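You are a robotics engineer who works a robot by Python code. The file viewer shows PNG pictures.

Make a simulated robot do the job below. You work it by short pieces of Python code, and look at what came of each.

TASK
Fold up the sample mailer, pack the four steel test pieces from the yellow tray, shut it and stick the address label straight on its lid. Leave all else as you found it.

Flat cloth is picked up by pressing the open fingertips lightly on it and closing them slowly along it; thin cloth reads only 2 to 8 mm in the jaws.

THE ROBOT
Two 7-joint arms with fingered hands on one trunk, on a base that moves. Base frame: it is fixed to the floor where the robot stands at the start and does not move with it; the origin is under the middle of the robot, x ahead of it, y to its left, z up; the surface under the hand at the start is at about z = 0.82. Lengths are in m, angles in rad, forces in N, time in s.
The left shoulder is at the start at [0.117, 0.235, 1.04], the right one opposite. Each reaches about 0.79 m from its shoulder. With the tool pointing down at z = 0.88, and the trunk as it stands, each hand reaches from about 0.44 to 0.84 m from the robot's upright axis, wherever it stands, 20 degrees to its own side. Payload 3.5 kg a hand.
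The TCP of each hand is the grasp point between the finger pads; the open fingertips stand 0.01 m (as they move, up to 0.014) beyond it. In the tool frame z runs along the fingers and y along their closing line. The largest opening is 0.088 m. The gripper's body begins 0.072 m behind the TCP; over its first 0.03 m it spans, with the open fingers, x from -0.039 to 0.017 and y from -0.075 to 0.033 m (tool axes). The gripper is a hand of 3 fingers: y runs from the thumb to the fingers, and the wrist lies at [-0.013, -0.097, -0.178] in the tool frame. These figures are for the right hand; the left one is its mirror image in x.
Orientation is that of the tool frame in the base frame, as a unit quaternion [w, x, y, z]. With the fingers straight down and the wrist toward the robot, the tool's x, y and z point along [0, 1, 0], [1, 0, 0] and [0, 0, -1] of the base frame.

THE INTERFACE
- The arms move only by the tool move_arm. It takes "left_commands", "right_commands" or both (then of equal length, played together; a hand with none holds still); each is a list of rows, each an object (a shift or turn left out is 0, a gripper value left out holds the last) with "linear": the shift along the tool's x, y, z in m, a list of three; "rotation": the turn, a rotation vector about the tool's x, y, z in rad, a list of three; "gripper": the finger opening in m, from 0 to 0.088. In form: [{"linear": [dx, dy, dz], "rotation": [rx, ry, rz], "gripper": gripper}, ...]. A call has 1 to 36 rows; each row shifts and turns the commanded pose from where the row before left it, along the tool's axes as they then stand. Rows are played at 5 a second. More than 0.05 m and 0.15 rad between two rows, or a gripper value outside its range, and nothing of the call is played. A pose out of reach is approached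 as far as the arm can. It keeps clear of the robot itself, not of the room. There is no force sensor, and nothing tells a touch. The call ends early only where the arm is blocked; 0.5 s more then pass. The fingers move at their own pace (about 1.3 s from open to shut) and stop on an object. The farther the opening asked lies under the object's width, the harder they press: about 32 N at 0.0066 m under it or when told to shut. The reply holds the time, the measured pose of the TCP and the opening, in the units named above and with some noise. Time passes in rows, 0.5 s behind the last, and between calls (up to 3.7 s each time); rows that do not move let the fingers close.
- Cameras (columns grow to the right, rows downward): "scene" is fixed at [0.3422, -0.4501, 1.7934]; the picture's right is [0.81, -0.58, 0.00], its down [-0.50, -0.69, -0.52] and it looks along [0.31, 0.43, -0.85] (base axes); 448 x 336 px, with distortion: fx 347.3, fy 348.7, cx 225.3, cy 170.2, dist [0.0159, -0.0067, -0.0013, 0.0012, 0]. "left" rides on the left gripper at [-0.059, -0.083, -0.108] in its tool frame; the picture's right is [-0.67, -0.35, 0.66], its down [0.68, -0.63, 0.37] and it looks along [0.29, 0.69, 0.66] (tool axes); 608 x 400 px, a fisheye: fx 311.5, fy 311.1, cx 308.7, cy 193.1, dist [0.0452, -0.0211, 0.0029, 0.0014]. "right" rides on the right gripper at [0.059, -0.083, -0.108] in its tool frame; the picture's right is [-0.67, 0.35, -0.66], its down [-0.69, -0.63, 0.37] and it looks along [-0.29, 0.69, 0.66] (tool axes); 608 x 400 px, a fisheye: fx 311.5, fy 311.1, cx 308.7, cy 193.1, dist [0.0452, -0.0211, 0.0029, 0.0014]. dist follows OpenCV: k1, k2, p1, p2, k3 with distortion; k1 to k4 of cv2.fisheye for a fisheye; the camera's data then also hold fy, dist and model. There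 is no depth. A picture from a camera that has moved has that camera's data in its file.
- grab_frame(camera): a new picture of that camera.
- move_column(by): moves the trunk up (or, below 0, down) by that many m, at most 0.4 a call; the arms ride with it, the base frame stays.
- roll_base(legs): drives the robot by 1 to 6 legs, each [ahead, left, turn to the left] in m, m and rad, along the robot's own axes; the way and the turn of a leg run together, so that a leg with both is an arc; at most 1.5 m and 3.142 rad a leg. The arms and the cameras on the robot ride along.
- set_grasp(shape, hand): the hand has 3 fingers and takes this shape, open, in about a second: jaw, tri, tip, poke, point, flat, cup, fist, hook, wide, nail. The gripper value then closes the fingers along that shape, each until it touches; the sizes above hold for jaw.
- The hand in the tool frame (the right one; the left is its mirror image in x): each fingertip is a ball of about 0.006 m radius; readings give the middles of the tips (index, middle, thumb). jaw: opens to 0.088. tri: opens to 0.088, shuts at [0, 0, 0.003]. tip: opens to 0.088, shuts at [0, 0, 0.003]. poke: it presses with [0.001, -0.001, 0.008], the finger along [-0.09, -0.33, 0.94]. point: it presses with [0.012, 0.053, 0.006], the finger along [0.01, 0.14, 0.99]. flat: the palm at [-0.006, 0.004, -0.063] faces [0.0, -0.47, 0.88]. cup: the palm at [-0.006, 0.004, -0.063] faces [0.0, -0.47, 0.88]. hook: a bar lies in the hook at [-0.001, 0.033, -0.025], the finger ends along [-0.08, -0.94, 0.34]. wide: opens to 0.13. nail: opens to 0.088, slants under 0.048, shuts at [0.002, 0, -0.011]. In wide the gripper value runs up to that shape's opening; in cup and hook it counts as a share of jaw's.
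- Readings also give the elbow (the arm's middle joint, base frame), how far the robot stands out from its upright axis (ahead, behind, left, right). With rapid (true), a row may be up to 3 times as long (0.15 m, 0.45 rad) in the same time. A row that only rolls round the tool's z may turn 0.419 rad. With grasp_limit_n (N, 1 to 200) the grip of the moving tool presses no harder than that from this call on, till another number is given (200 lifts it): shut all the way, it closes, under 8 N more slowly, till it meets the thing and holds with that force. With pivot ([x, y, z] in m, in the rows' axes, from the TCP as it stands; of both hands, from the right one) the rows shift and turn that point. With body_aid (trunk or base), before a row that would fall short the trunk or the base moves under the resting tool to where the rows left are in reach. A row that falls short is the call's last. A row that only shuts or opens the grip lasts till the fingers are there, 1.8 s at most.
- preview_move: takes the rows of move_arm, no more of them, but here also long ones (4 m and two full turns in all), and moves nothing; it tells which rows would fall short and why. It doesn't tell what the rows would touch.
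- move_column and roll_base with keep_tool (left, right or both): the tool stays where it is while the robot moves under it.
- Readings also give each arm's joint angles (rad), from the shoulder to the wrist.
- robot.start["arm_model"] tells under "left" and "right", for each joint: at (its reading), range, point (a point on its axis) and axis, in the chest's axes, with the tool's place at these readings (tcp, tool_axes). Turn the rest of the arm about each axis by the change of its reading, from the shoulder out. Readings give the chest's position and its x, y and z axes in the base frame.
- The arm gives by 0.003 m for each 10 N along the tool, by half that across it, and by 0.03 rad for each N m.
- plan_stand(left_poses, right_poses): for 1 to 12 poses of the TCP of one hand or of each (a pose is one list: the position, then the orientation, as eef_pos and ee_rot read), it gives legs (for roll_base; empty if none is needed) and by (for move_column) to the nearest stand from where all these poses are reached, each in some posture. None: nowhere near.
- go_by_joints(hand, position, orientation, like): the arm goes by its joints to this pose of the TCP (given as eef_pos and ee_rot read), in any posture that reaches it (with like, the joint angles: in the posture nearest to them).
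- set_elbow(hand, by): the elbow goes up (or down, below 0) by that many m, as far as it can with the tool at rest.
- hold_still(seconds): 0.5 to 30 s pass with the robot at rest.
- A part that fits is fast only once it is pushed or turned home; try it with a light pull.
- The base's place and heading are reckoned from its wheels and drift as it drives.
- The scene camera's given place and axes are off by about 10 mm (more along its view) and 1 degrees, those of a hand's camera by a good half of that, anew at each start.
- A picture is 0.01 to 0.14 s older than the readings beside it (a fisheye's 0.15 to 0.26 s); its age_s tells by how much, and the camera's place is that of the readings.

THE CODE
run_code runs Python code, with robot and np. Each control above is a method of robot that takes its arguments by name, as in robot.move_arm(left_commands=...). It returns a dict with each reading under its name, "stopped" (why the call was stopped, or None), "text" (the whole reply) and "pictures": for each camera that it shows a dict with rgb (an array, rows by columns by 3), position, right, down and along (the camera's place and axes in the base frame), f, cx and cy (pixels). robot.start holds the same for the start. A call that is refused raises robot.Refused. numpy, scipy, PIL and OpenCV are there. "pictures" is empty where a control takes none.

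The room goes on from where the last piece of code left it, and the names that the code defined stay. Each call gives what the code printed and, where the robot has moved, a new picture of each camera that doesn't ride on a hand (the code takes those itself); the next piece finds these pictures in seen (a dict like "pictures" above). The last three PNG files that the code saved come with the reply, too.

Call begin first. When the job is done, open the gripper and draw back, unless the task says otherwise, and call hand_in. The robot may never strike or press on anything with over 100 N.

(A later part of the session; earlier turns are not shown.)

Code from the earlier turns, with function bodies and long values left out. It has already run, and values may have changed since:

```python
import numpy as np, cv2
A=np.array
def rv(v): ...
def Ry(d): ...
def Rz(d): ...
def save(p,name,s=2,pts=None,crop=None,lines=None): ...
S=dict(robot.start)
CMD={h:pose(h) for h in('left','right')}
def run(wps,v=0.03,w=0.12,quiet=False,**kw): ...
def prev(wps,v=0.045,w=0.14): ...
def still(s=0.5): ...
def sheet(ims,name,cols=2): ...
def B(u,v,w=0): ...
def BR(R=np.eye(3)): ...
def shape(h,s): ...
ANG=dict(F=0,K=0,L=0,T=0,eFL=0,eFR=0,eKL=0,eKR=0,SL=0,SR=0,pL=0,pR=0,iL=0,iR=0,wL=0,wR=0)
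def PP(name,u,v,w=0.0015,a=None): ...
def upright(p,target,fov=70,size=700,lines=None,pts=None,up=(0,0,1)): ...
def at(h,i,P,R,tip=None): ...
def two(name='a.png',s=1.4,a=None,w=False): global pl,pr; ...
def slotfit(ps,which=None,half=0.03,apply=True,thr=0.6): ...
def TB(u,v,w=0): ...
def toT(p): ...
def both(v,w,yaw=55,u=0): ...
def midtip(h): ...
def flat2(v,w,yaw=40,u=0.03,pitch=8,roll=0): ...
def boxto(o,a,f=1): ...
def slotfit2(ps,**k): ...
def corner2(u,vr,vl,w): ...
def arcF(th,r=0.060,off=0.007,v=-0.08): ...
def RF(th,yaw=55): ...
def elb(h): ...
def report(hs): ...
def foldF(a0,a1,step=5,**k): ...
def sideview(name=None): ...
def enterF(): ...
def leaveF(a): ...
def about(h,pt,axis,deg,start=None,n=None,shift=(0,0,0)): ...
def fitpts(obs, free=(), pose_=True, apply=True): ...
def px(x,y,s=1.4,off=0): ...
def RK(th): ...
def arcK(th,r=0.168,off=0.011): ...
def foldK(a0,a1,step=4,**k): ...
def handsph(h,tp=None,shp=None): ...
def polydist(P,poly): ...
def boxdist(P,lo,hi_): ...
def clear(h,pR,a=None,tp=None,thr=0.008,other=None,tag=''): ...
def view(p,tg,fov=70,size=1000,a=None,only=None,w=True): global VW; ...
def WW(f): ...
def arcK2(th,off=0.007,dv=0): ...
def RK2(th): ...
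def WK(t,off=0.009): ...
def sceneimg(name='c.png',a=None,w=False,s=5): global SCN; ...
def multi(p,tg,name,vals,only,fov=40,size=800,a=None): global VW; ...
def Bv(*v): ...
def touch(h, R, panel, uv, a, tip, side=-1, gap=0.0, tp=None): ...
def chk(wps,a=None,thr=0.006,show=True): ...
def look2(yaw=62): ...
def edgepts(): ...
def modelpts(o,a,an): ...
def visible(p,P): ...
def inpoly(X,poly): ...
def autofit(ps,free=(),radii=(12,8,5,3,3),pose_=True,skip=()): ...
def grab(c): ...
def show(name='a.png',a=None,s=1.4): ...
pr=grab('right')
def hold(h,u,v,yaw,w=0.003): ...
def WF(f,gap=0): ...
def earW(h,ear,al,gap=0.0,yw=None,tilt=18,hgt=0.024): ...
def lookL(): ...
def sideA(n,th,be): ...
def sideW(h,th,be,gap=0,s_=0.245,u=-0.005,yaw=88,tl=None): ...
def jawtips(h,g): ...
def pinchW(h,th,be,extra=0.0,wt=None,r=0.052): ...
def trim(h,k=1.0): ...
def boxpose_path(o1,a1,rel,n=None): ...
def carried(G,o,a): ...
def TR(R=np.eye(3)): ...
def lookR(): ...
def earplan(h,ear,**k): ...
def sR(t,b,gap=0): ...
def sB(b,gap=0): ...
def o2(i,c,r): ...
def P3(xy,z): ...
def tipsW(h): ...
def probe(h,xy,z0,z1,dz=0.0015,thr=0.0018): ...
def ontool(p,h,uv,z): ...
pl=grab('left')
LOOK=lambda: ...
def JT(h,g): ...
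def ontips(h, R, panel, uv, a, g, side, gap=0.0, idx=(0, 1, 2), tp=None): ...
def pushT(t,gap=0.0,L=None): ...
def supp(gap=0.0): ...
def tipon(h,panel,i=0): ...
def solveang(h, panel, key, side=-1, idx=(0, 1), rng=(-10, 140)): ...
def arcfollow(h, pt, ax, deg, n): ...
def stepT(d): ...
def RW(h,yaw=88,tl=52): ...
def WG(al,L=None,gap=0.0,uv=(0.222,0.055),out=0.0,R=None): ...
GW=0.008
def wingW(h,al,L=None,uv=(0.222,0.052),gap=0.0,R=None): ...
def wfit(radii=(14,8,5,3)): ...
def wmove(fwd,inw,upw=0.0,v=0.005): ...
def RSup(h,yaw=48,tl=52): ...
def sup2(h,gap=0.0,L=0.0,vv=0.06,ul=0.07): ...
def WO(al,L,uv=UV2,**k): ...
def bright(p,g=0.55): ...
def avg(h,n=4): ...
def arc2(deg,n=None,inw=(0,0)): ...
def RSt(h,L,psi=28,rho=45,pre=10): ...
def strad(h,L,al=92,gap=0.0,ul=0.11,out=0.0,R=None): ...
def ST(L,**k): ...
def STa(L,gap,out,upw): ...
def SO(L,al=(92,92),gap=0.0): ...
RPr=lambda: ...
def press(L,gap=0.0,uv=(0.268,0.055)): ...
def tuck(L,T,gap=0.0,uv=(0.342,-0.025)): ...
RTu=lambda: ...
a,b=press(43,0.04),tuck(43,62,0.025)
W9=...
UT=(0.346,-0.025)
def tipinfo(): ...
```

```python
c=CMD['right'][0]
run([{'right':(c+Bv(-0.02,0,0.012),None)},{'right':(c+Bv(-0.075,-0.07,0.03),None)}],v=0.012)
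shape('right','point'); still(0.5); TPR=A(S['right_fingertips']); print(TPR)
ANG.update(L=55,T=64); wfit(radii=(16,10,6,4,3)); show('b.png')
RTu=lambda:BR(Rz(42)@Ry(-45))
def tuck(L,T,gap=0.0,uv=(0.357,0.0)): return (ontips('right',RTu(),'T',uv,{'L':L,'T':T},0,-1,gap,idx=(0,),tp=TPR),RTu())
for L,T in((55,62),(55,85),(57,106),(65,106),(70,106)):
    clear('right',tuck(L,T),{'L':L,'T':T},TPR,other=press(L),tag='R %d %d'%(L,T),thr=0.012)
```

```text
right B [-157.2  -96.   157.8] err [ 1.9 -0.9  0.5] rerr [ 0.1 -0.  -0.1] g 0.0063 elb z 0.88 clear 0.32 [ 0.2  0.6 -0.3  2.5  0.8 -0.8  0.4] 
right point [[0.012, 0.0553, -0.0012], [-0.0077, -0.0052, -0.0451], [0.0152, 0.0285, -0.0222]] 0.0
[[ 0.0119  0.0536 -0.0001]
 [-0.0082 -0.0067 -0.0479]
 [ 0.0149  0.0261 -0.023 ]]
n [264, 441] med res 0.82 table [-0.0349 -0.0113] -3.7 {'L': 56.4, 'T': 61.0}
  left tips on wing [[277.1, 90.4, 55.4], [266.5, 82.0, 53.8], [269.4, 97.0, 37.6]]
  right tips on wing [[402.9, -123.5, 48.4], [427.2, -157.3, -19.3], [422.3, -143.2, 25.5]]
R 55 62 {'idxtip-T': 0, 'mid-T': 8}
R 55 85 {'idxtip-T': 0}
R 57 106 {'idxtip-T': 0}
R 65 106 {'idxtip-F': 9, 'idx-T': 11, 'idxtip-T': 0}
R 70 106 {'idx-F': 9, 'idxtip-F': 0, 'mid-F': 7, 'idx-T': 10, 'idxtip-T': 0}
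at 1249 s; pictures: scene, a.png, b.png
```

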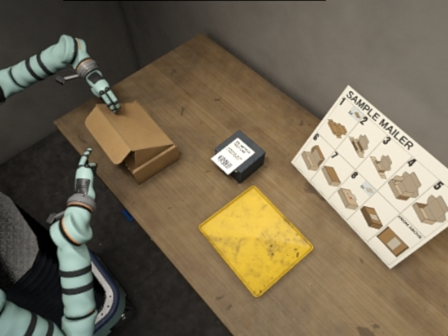

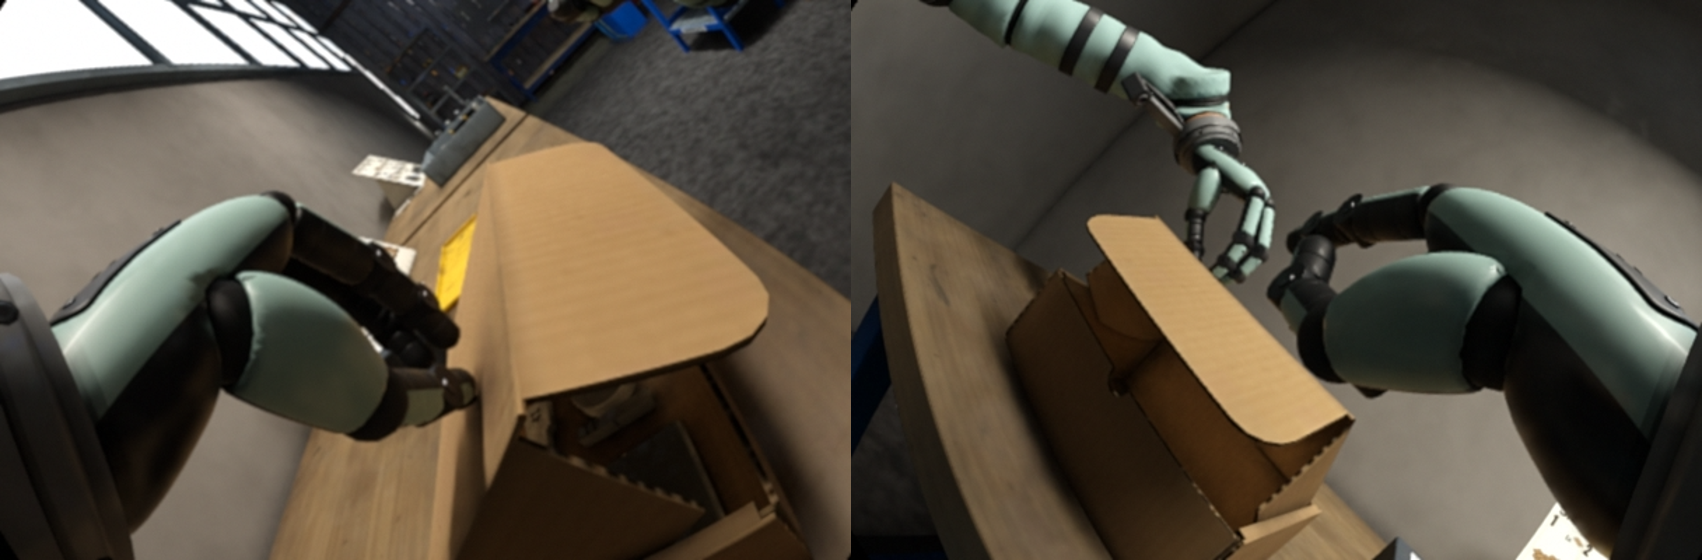

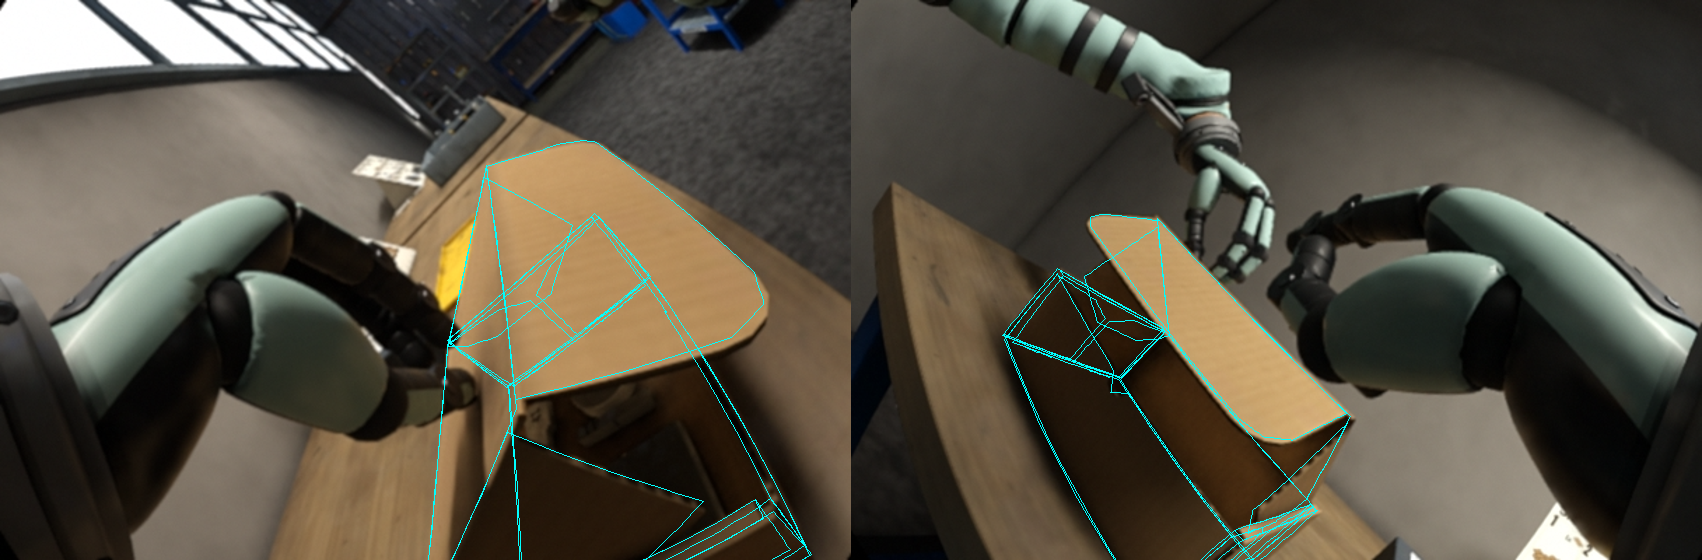

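```python
Wt=[{'right':tuck(56,62,0.025)},{'right':tuck(56,62,0.003)}]
chk(Wt)
if 'every row' in prev(Wt+[{'right':tuck(56,106),'left':press(56)},{'right':tuck(69,106),'left':press(69)}])['text']:
    run(Wt,v=0.012,w=0.06)
    run([{'left':press(56),'right':tuck(56,T)} for T in(66,74,82,90)],v=0.005)
    ANG.update(L=57,T=86); wfit(radii=(16,10,6,4,3)); show('b.png'); print(np.round(tipon('right','T',0)*1000,1),tipon('left','L',2)); tipinfo(); print(toT(S['right_elbow']))
```

```text
chk {'r:idxtip-T': (3, 0.89)}
5 rows: every row is in reach
left fingertips at the last pose, as now bent (base frame): [[0.455, 0.306, 0.956], [0.468, 0.308, 0.956], [0.456, 0.325, 0.946]]
right fingertips at the last pose, as now bent (base frame): [[0.413, 0.254, 0.9], [0.374, 0.186, 0.892], [0.386, 0.231, 0.897]]
right B [-120.7  -34.5  106.1] err [ 0.1 -0.3 -0.2] rerr [-0.1 -0.  -0.2] g 0.0 elb z 0.84 clear 0.29 [ 0.3  0.4 -0.5  2.3  0.5 -0.9  0.4] 
left B [-13.4  58.3 153.1] err [-0.4 -0.5 -0.5] rerr [-0.   0.2 -0.4] g 0.0084 elb z 1.01 clear 0.21 [ 1.1  0.6 -0.4  1.3  2.2 -1.5 -0.5] 
right B [-105.1  -34.5   82.8] err [-0.4 -0.3  0.5] rerr [-0.2 -0.3 -0. ] g 0.0807 elb z 0.84 clear 0.29 [ 0.3  0.4 -0.5  2.2  0.5 -0.8  0.3] 
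n [238, 276] med res 0.57 table [-0.0355 -0.0098] -3.8 {'L': 57.1, 'T': 83.2}
  left tips on wing [[273.1, 88.3, 60.2], [262.4, 80.1, 58.3], [266.5, 94.4, 42.2]]
  right tips on wing [[311.8, -153.3, 107.5], [344.7, -184.5, 42.6], [335.3, -170.3, 86.6]]
[355.6  -1.7  -0.2] [ 0.2665  0.0649 -0.0086]
T tip [-0.0954  0.1053] radius 0.1746 wall top inner [-0.0777  0.075 ] radius 0.1545
[-0.4867 -0.3415  0.0215]
at 1254 s; pictures: scene, a.png, b.png
```

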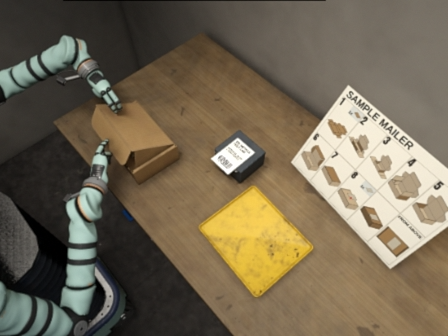

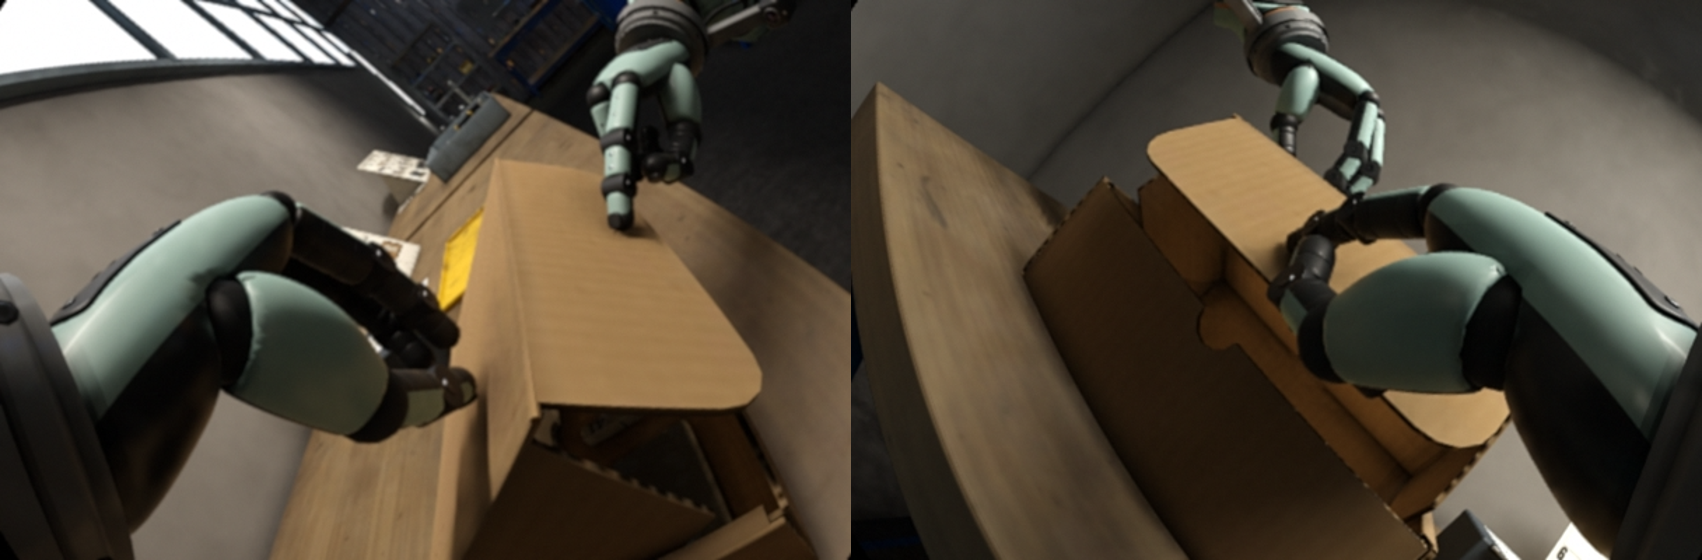

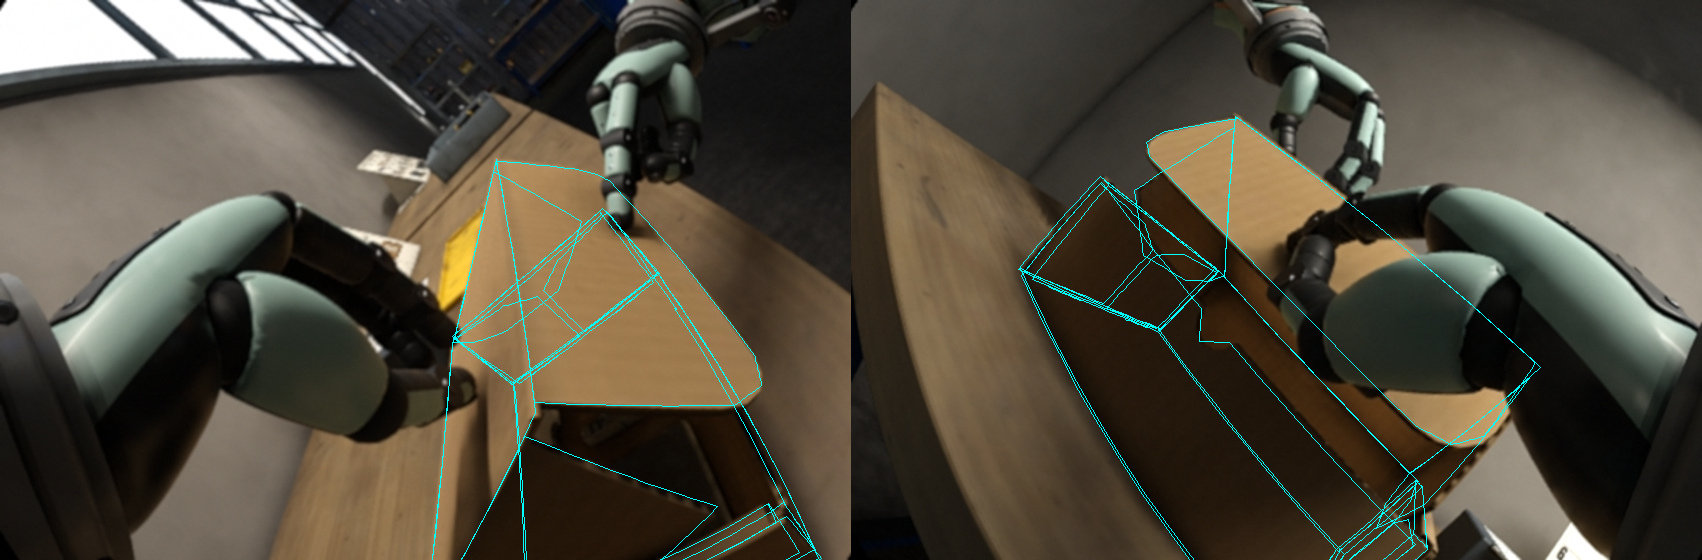

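```python
run(arcfollow('right',B(*PP('T',0.304,0)),Bv(0,-1,0),21,5),v=0.005)
ANG.update(T=102); wfit(radii=(16,10,6,4,3)); show('b.png'); print(np.round(tipon('right','T',0)*1000,1),tipon('left','L',2)); tipinfo()
```

```text
right B [-88.  -36.4  73.9] err [-0.3 -0.7  1.2] rerr [ 0.1 -0.3  0.2] g 0.0805 elb z 0.85 clear 0.28 [ 0.3  0.4 -0.5  2.1  0.5 -0.7  0.3] 
n [295, 248] med res 0.53 table [-0.0287 -0.0104] -3.2 {'L': 57.7, 'T': 99.2}
  left tips on wing [[278.0, 90.5, 60.4], [267.2, 82.4, 58.7], [271.3, 96.6, 42.5]]
  right tips on wing [[300.6, -152.7, 107.6], [333.2, -185.5, 43.3], [323.3, -171.1, 87.1]]
[354.2  -1.6  -3.2] [ 0.2713  0.0647 -0.0065]
T tip [-0.0794  0.0935] radius 0.1571 wall top inner [-0.0777  0.075 ] radius 0.1545
at 1256 s; pictures: scene, a.png, b.png
```

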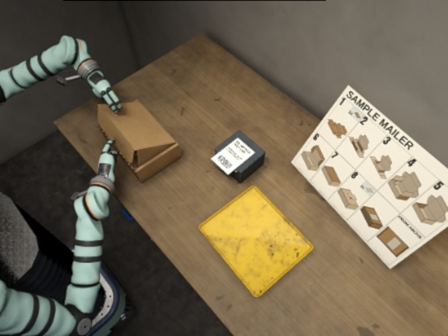

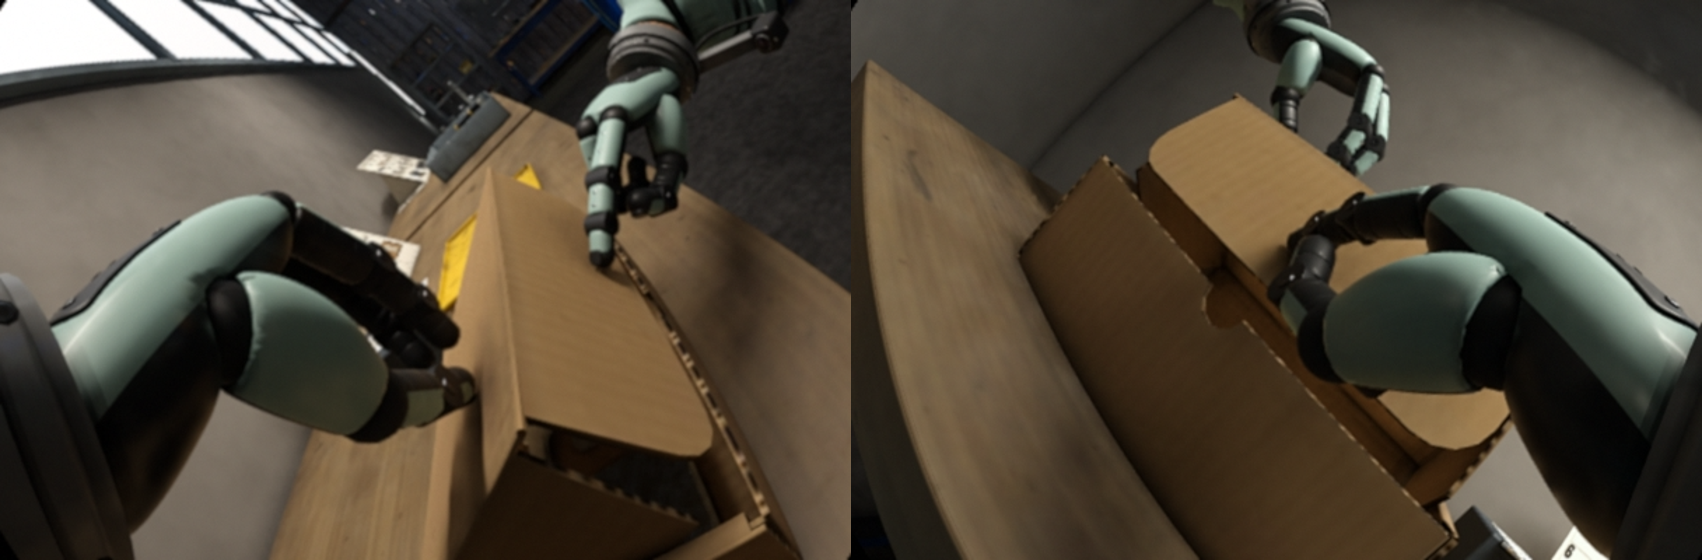

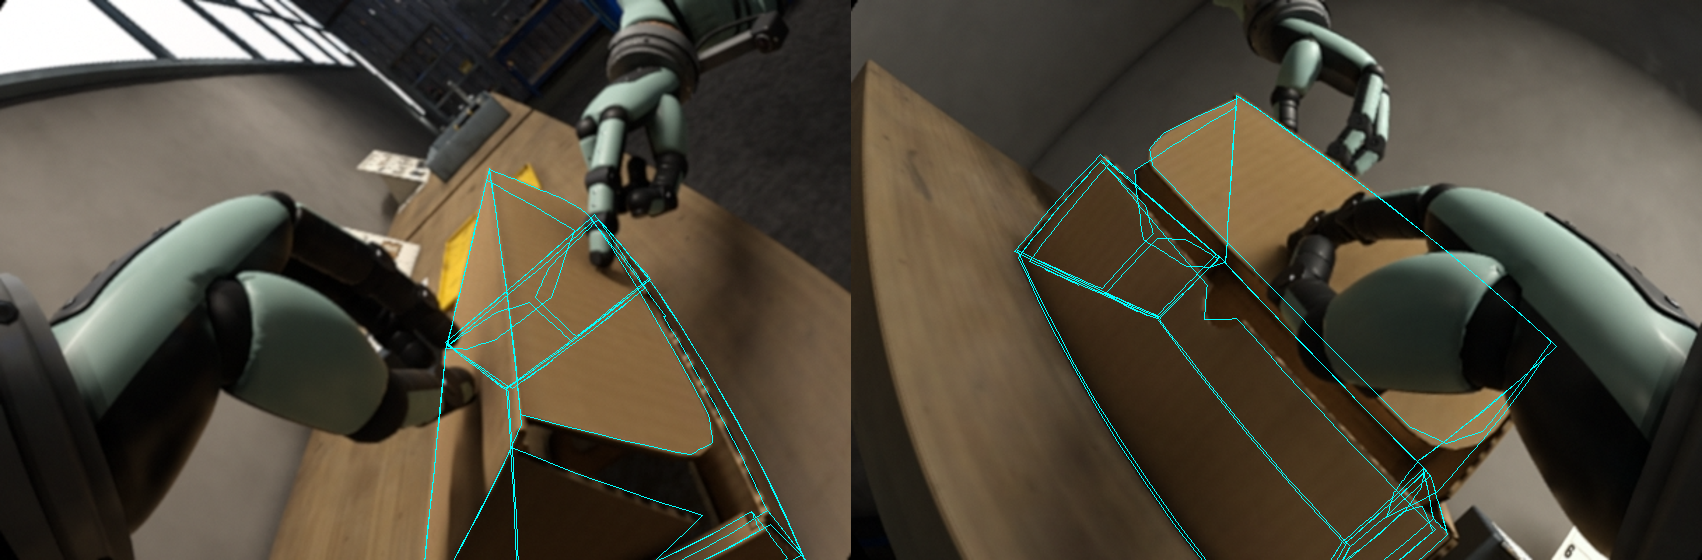

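```python
run(arcfollow('right',B(*PP('T',0.304,0)),Bv(0,-1,0),6,2),v=0.004)
run(arc2(4,2),v=0.004)
ANG.update(T=104,L=61.5); wfit(radii=(10,6,4,3)); show('b.png'); print(np.round(tipon('right','T',0)*1000,1),tipon('left','L',2)); tipinfo()
sheet([save(upright(bright(pl),B(-0.075,0.06,0.08),fov=40,size=800),None,s=1),save(upright(bright(pr),B(-0.075,0.08,0.08),fov=40,size=800),None,s=1)],'c.png')
```

```text
right B [-91.3 -35.4  72.9] err [-1.2 -0.8  2.4] rerr [ 0.3 -0.3  0.1] g 0.0002 elb z 0.85 clear 0.28 [ 0.3  0.4 -0.5  2.1  0.5 -0.7  0.3] 
left B [-23.8  58.2 147.5] err [-0.1  0.6  1. ] rerr [-0.2  0.1  0.1] g 0.0091 elb z 1.00 clear 0.21 [ 1.   0.6 -0.4  1.4  2.2 -1.4 -0.5] 
right B [-92.  -34.7  61.5] err [ 0.1 -0.2  1.4] rerr [ 0.1 -0.4  0.1] g 0.0807 elb z 0.85 clear 0.28 [ 0.3  0.4 -0.5  2.1  0.5 -0.6  0.3] 
n [286, 203] med res 0.50 table [-0.0288 -0.0108] -3.2 {'L': 61.8, 'T': 105.4}
  left tips on wing [[278.4, 88.5, 58.4], [267.0, 81.2, 56.6], [271.3, 95.8, 40.4]]
  right tips on wing [[294.6, -153.8, 107.6], [329.7, -183.1, 45.0], [318.8, -169.5, 88.9]]
[356.2  -1.6  -3.1] [ 0.2713  0.0668 -0.0073]
T tip [-0.073  0.08 ] radius 0.1499 wall top inner [-0.0777  0.075 ] radius 0.1545
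at 1259 s; pictures: scene, a.png, b.png, c.png
```

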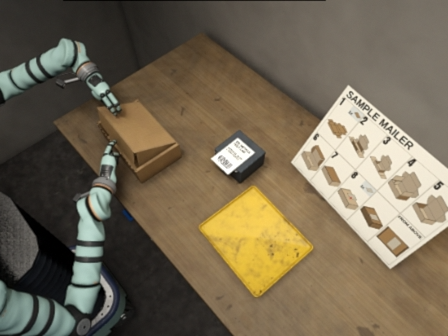

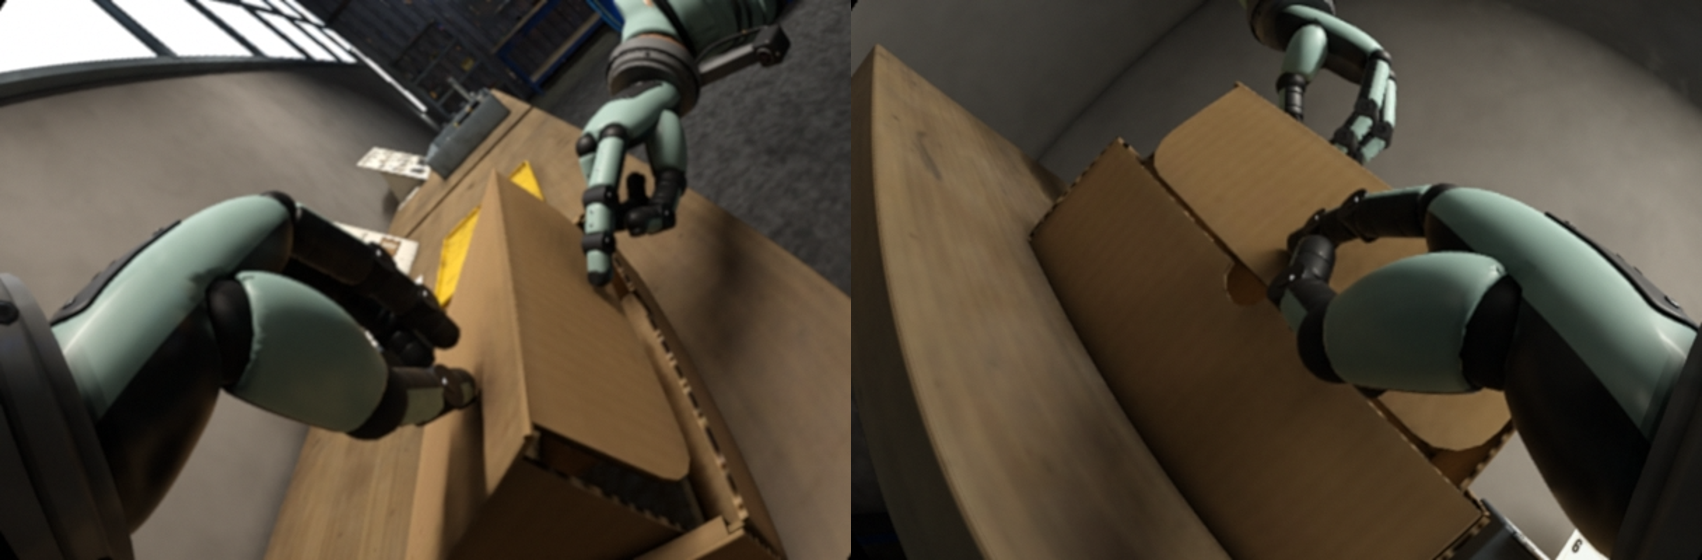

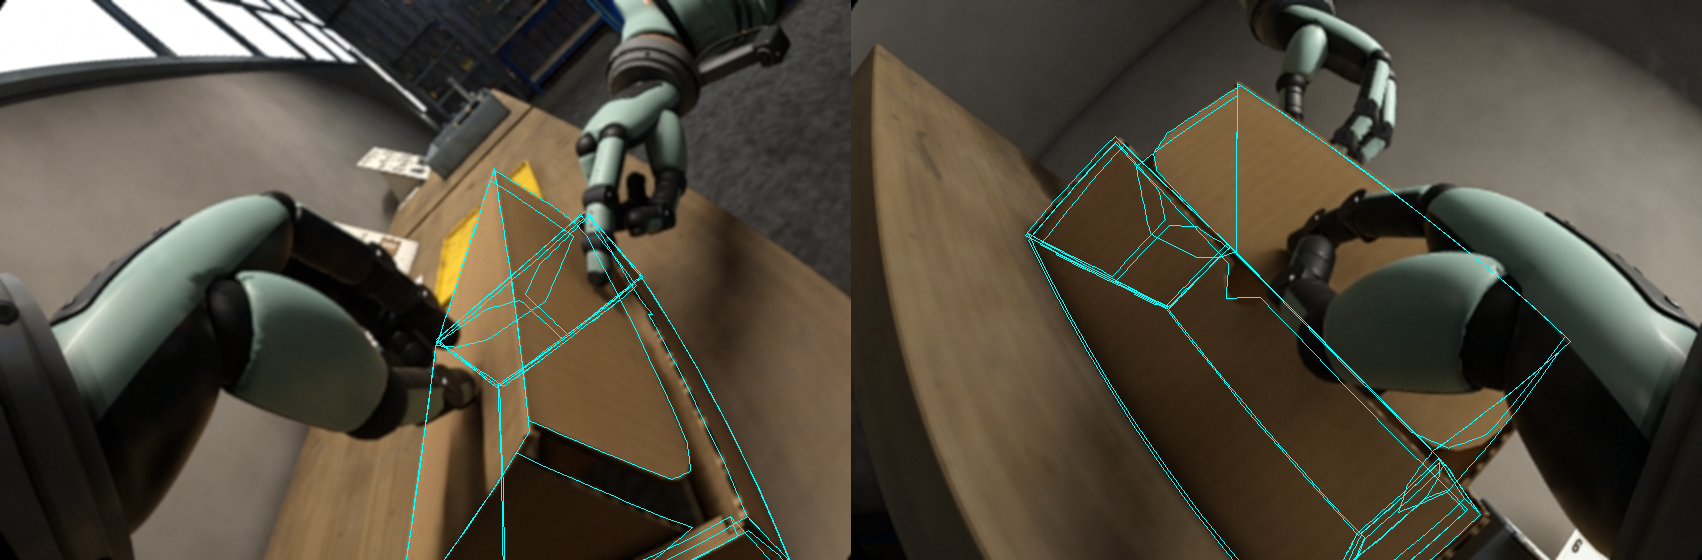

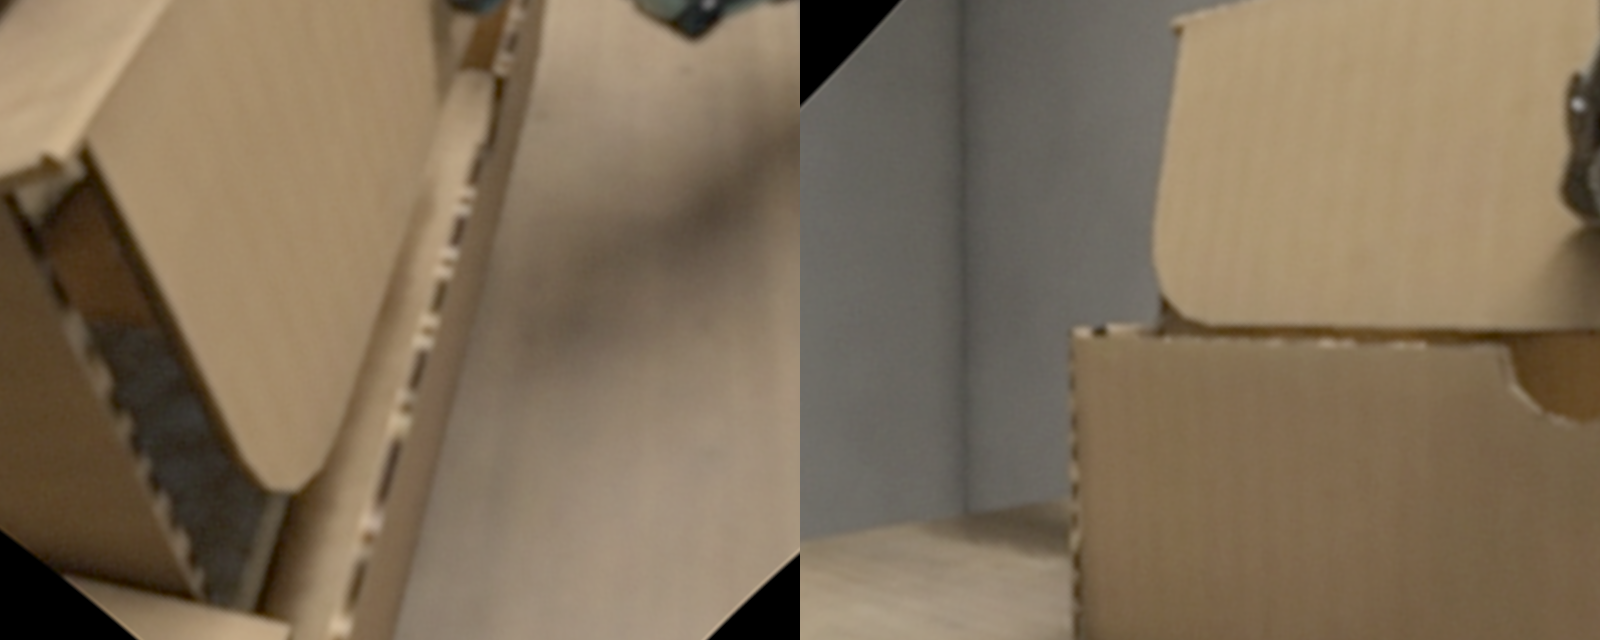

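```python
run(arc2(7,4),v=0.004)
ANG.update(L=68.5); wfit(radii=(10,6,4,3)); tipinfo(); q1=(pl,pr)
if PP('T',0.373,0,0)[2]<0.069:
    c=CMD['right'][0]; run([{'right':(c+Bv(-0.012,0,0.003),None)}],v=0.004); run([{'right':(c+Bv(-0.05,-0.03,0.02),None)}],v=0.012)
    ANG.update(T=101); wfit(radii=(10,6,4,3)); tipinfo()
sheet([save(upright(bright(x),B(-0.075,0.05,0.08),fov=50,size=800),None,s=1) for x in q1+(pl,pr)],'c.png')
```

```text
left B [-31.7  59.5 132.1] err [-0.1  1.4 -1.2] rerr [-0.   0.   0.1] g 0.0082 elb z 0.99 clear 0.21 [ 1.   0.6 -0.4  1.4  2.2 -1.4 -0.5] 
right B [-92.4 -35.5  42.6] err [ 0.9 -1.5  0.9] rerr [-0.1 -0.1  0.1] g 0.0002 elb z 0.85 clear 0.29 [ 0.3  0.4 -0.5  2.   0.4 -0.6  0.3] 
n [259, 147] med res 0.49 table [-0.0289 -0.0093] -3.2 {'L': 69.2, 'T': 103.6}
  left tips on wing [[277.3, 89.8, 59.4], [265.2, 84.0, 57.6], [272.9, 97.5, 40.4]]
  right tips on wing [[294.3, -152.4, 105.8], [331.6, -176.3, 41.4], [319.3, -164.3, 85.4]]
T tip [-0.0743  0.061 ] radius 0.1520 wall top inner [-0.0777  0.075 ] radius 0.1545
right B [-104.8  -35.3   44.1] err [ 0.4  0.3 -0.6] rerr [-0.2 -0.1 -0.1] g 0.0002 elb z 0.84 clear 0.30 [ 0.3  0.4 -0.5  2.1  0.4 -0.6  0.3] 
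right B [-143.4  -66.4   61.1] err [-0.2 -0.7 -0.6] rerr [-0.1 -0.1 -0. ] g 0.0002 elb z 0.85 clear 0.34 [ 0.2  0.5 -0.5  2.3  0.5 -0.7  0.3] 
n [312, 222] med res 0.46 table [-0.029  -0.0139] -3.2 {'L': 69.7, 'T': 101.8}
  left tips on wing [[277.5, 89.0, 54.5], [265.3, 83.3, 52.8], [272.5, 97.8, 36.8]]
  right tips on wing [[347.6, -150.8, 81.2], [386.7, -175.8, 16.7], [374.2, -163.9, 60.7]]
T tip [-0.0764  0.0602] radius 0.1541 wall top inner [-0.0777  0.075 ] radius 0.1545
at 1266 s; pictures: scene, a.png, c.png
```

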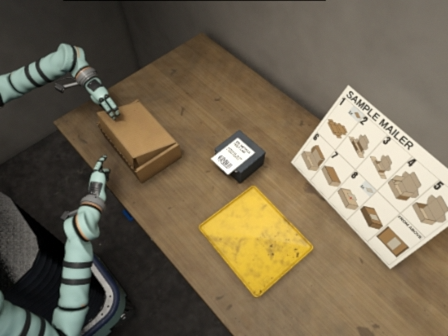

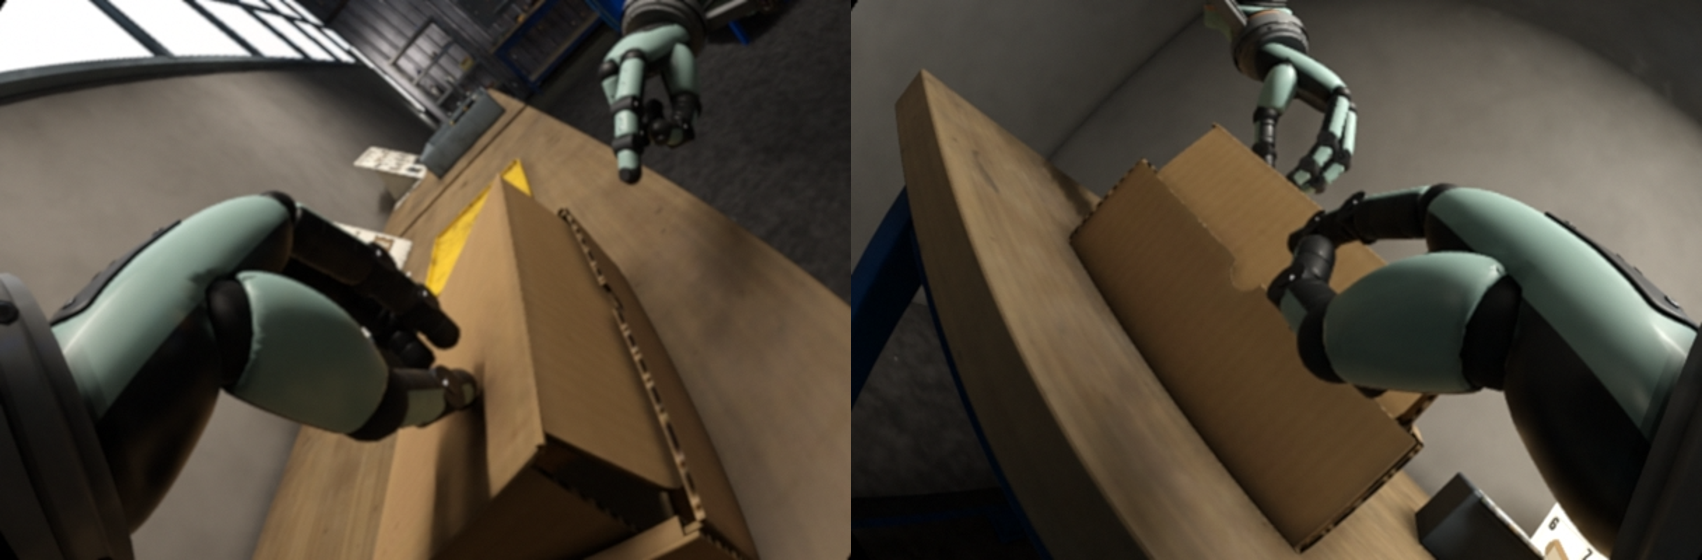

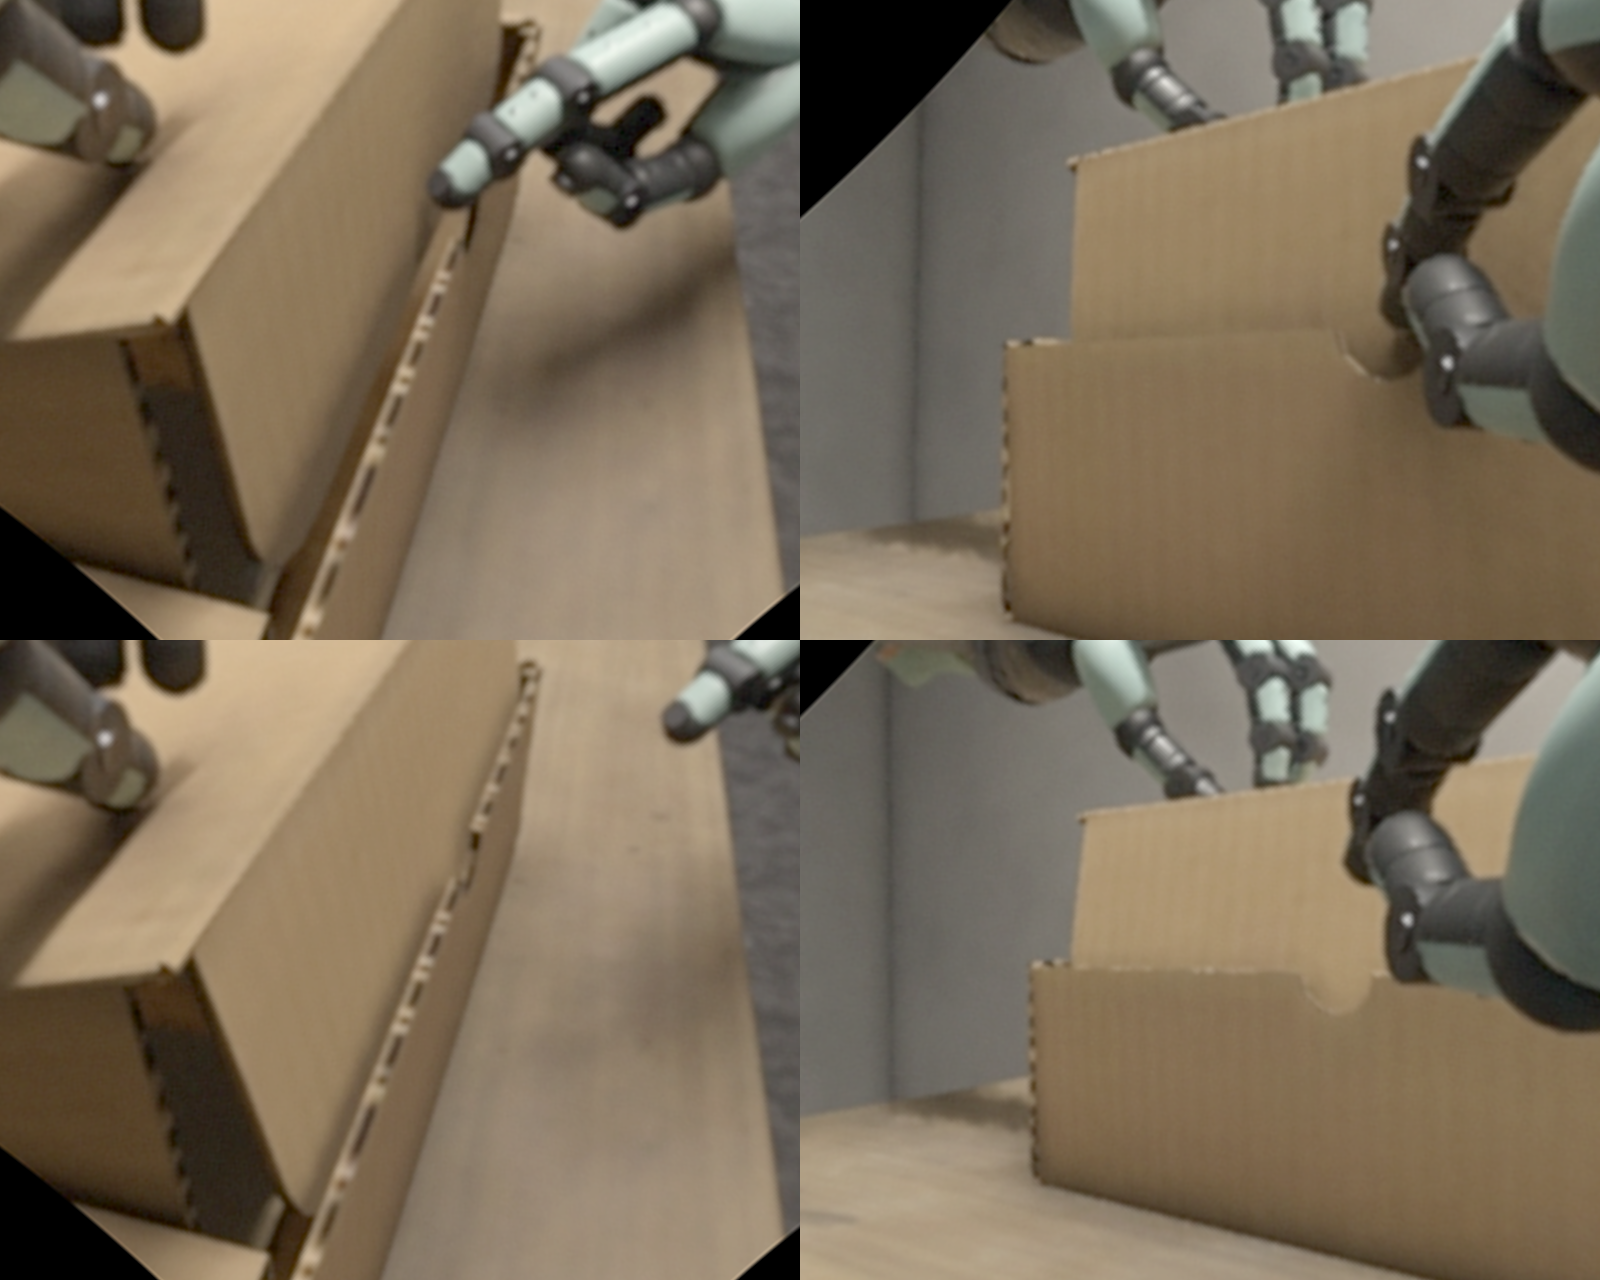

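```python
def arcL(deg):
    t=tipsW('left')[2]; c,R=CMD['left']; pt=B(*PP('L',0.153,0)); n=max(2,int(abs(deg)/2))
    return [{'left':(c+pt+rv(Bv(0,-1,0)*np.radians(deg*k/n))@(t-pt)-t,R)} for k in range(1,n+1)]
run(arcL(10),v=0.004); ANG.update(L=79.5,T=96); FR=('L',); wfit(radii=(10,6,4,3)); print(tipon('left','L',2)); q1=(pl,pr)
if ANG['L']>77:
    run(arcL(88.5-ANG['L']),v=0.003); ANG.update(L=88,T=90); wfit(radii=(8,5,3)); print(tipon('left','L',2))
sheet([save(upright(bright(x),B(-0.07,0.03,0.075),fov=60,size=800),None,s=1) for x in q1+(pl,pr)],'c.png'); show('b.png')
```

```text
left B [-39.1  61.3 113.4] err [-0.9  0.1 -0.1] rerr [0.1 0.2 0.1] g 0.0084 elb z 0.98 clear 0.20 [ 1.   0.6 -0.4  1.4  2.2 -1.4 -0.6] 
n [273, 216] med res 0.46 table [-0.0289 -0.014 ] -3.1 {'L': 79.2}
  left tips on wing [[277.3, 88.0, 55.5], [264.3, 84.5, 53.9], [273.3, 97.2, 37.2]]
  right tips on wing [[353.0, -117.8, 80.3], [395.4, -136.0, 15.6], [381.3, -126.3, 59.6]]
[ 0.2733  0.07   -0.006 ]
left B [-41.8  62.5  93.9] err [-0.4  1.2 -0.4] rerr [0.1 0.2 0.1] g 0.0091 elb z 0.97 clear 0.20 [ 0.9  0.6 -0.4  1.4  2.2 -1.4 -0.6] 
n [279, 245] med res 0.48 table [-0.0283 -0.0141] -3.2 {'L': 87.9}
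  left tips on wing [[276.3, 89.2, 54.8], [262.9, 87.7, 53.2], [273.9, 98.3, 36.7]]
  right tips on wing [[353.5, -87.5, 79.0], [397.8, -99.1, 14.1], [382.7, -91.7, 58.1]]
[ 0.2739  0.0705 -0.005 ]
at 1273 s; pictures: scene, a.png, c.png, b.png
```

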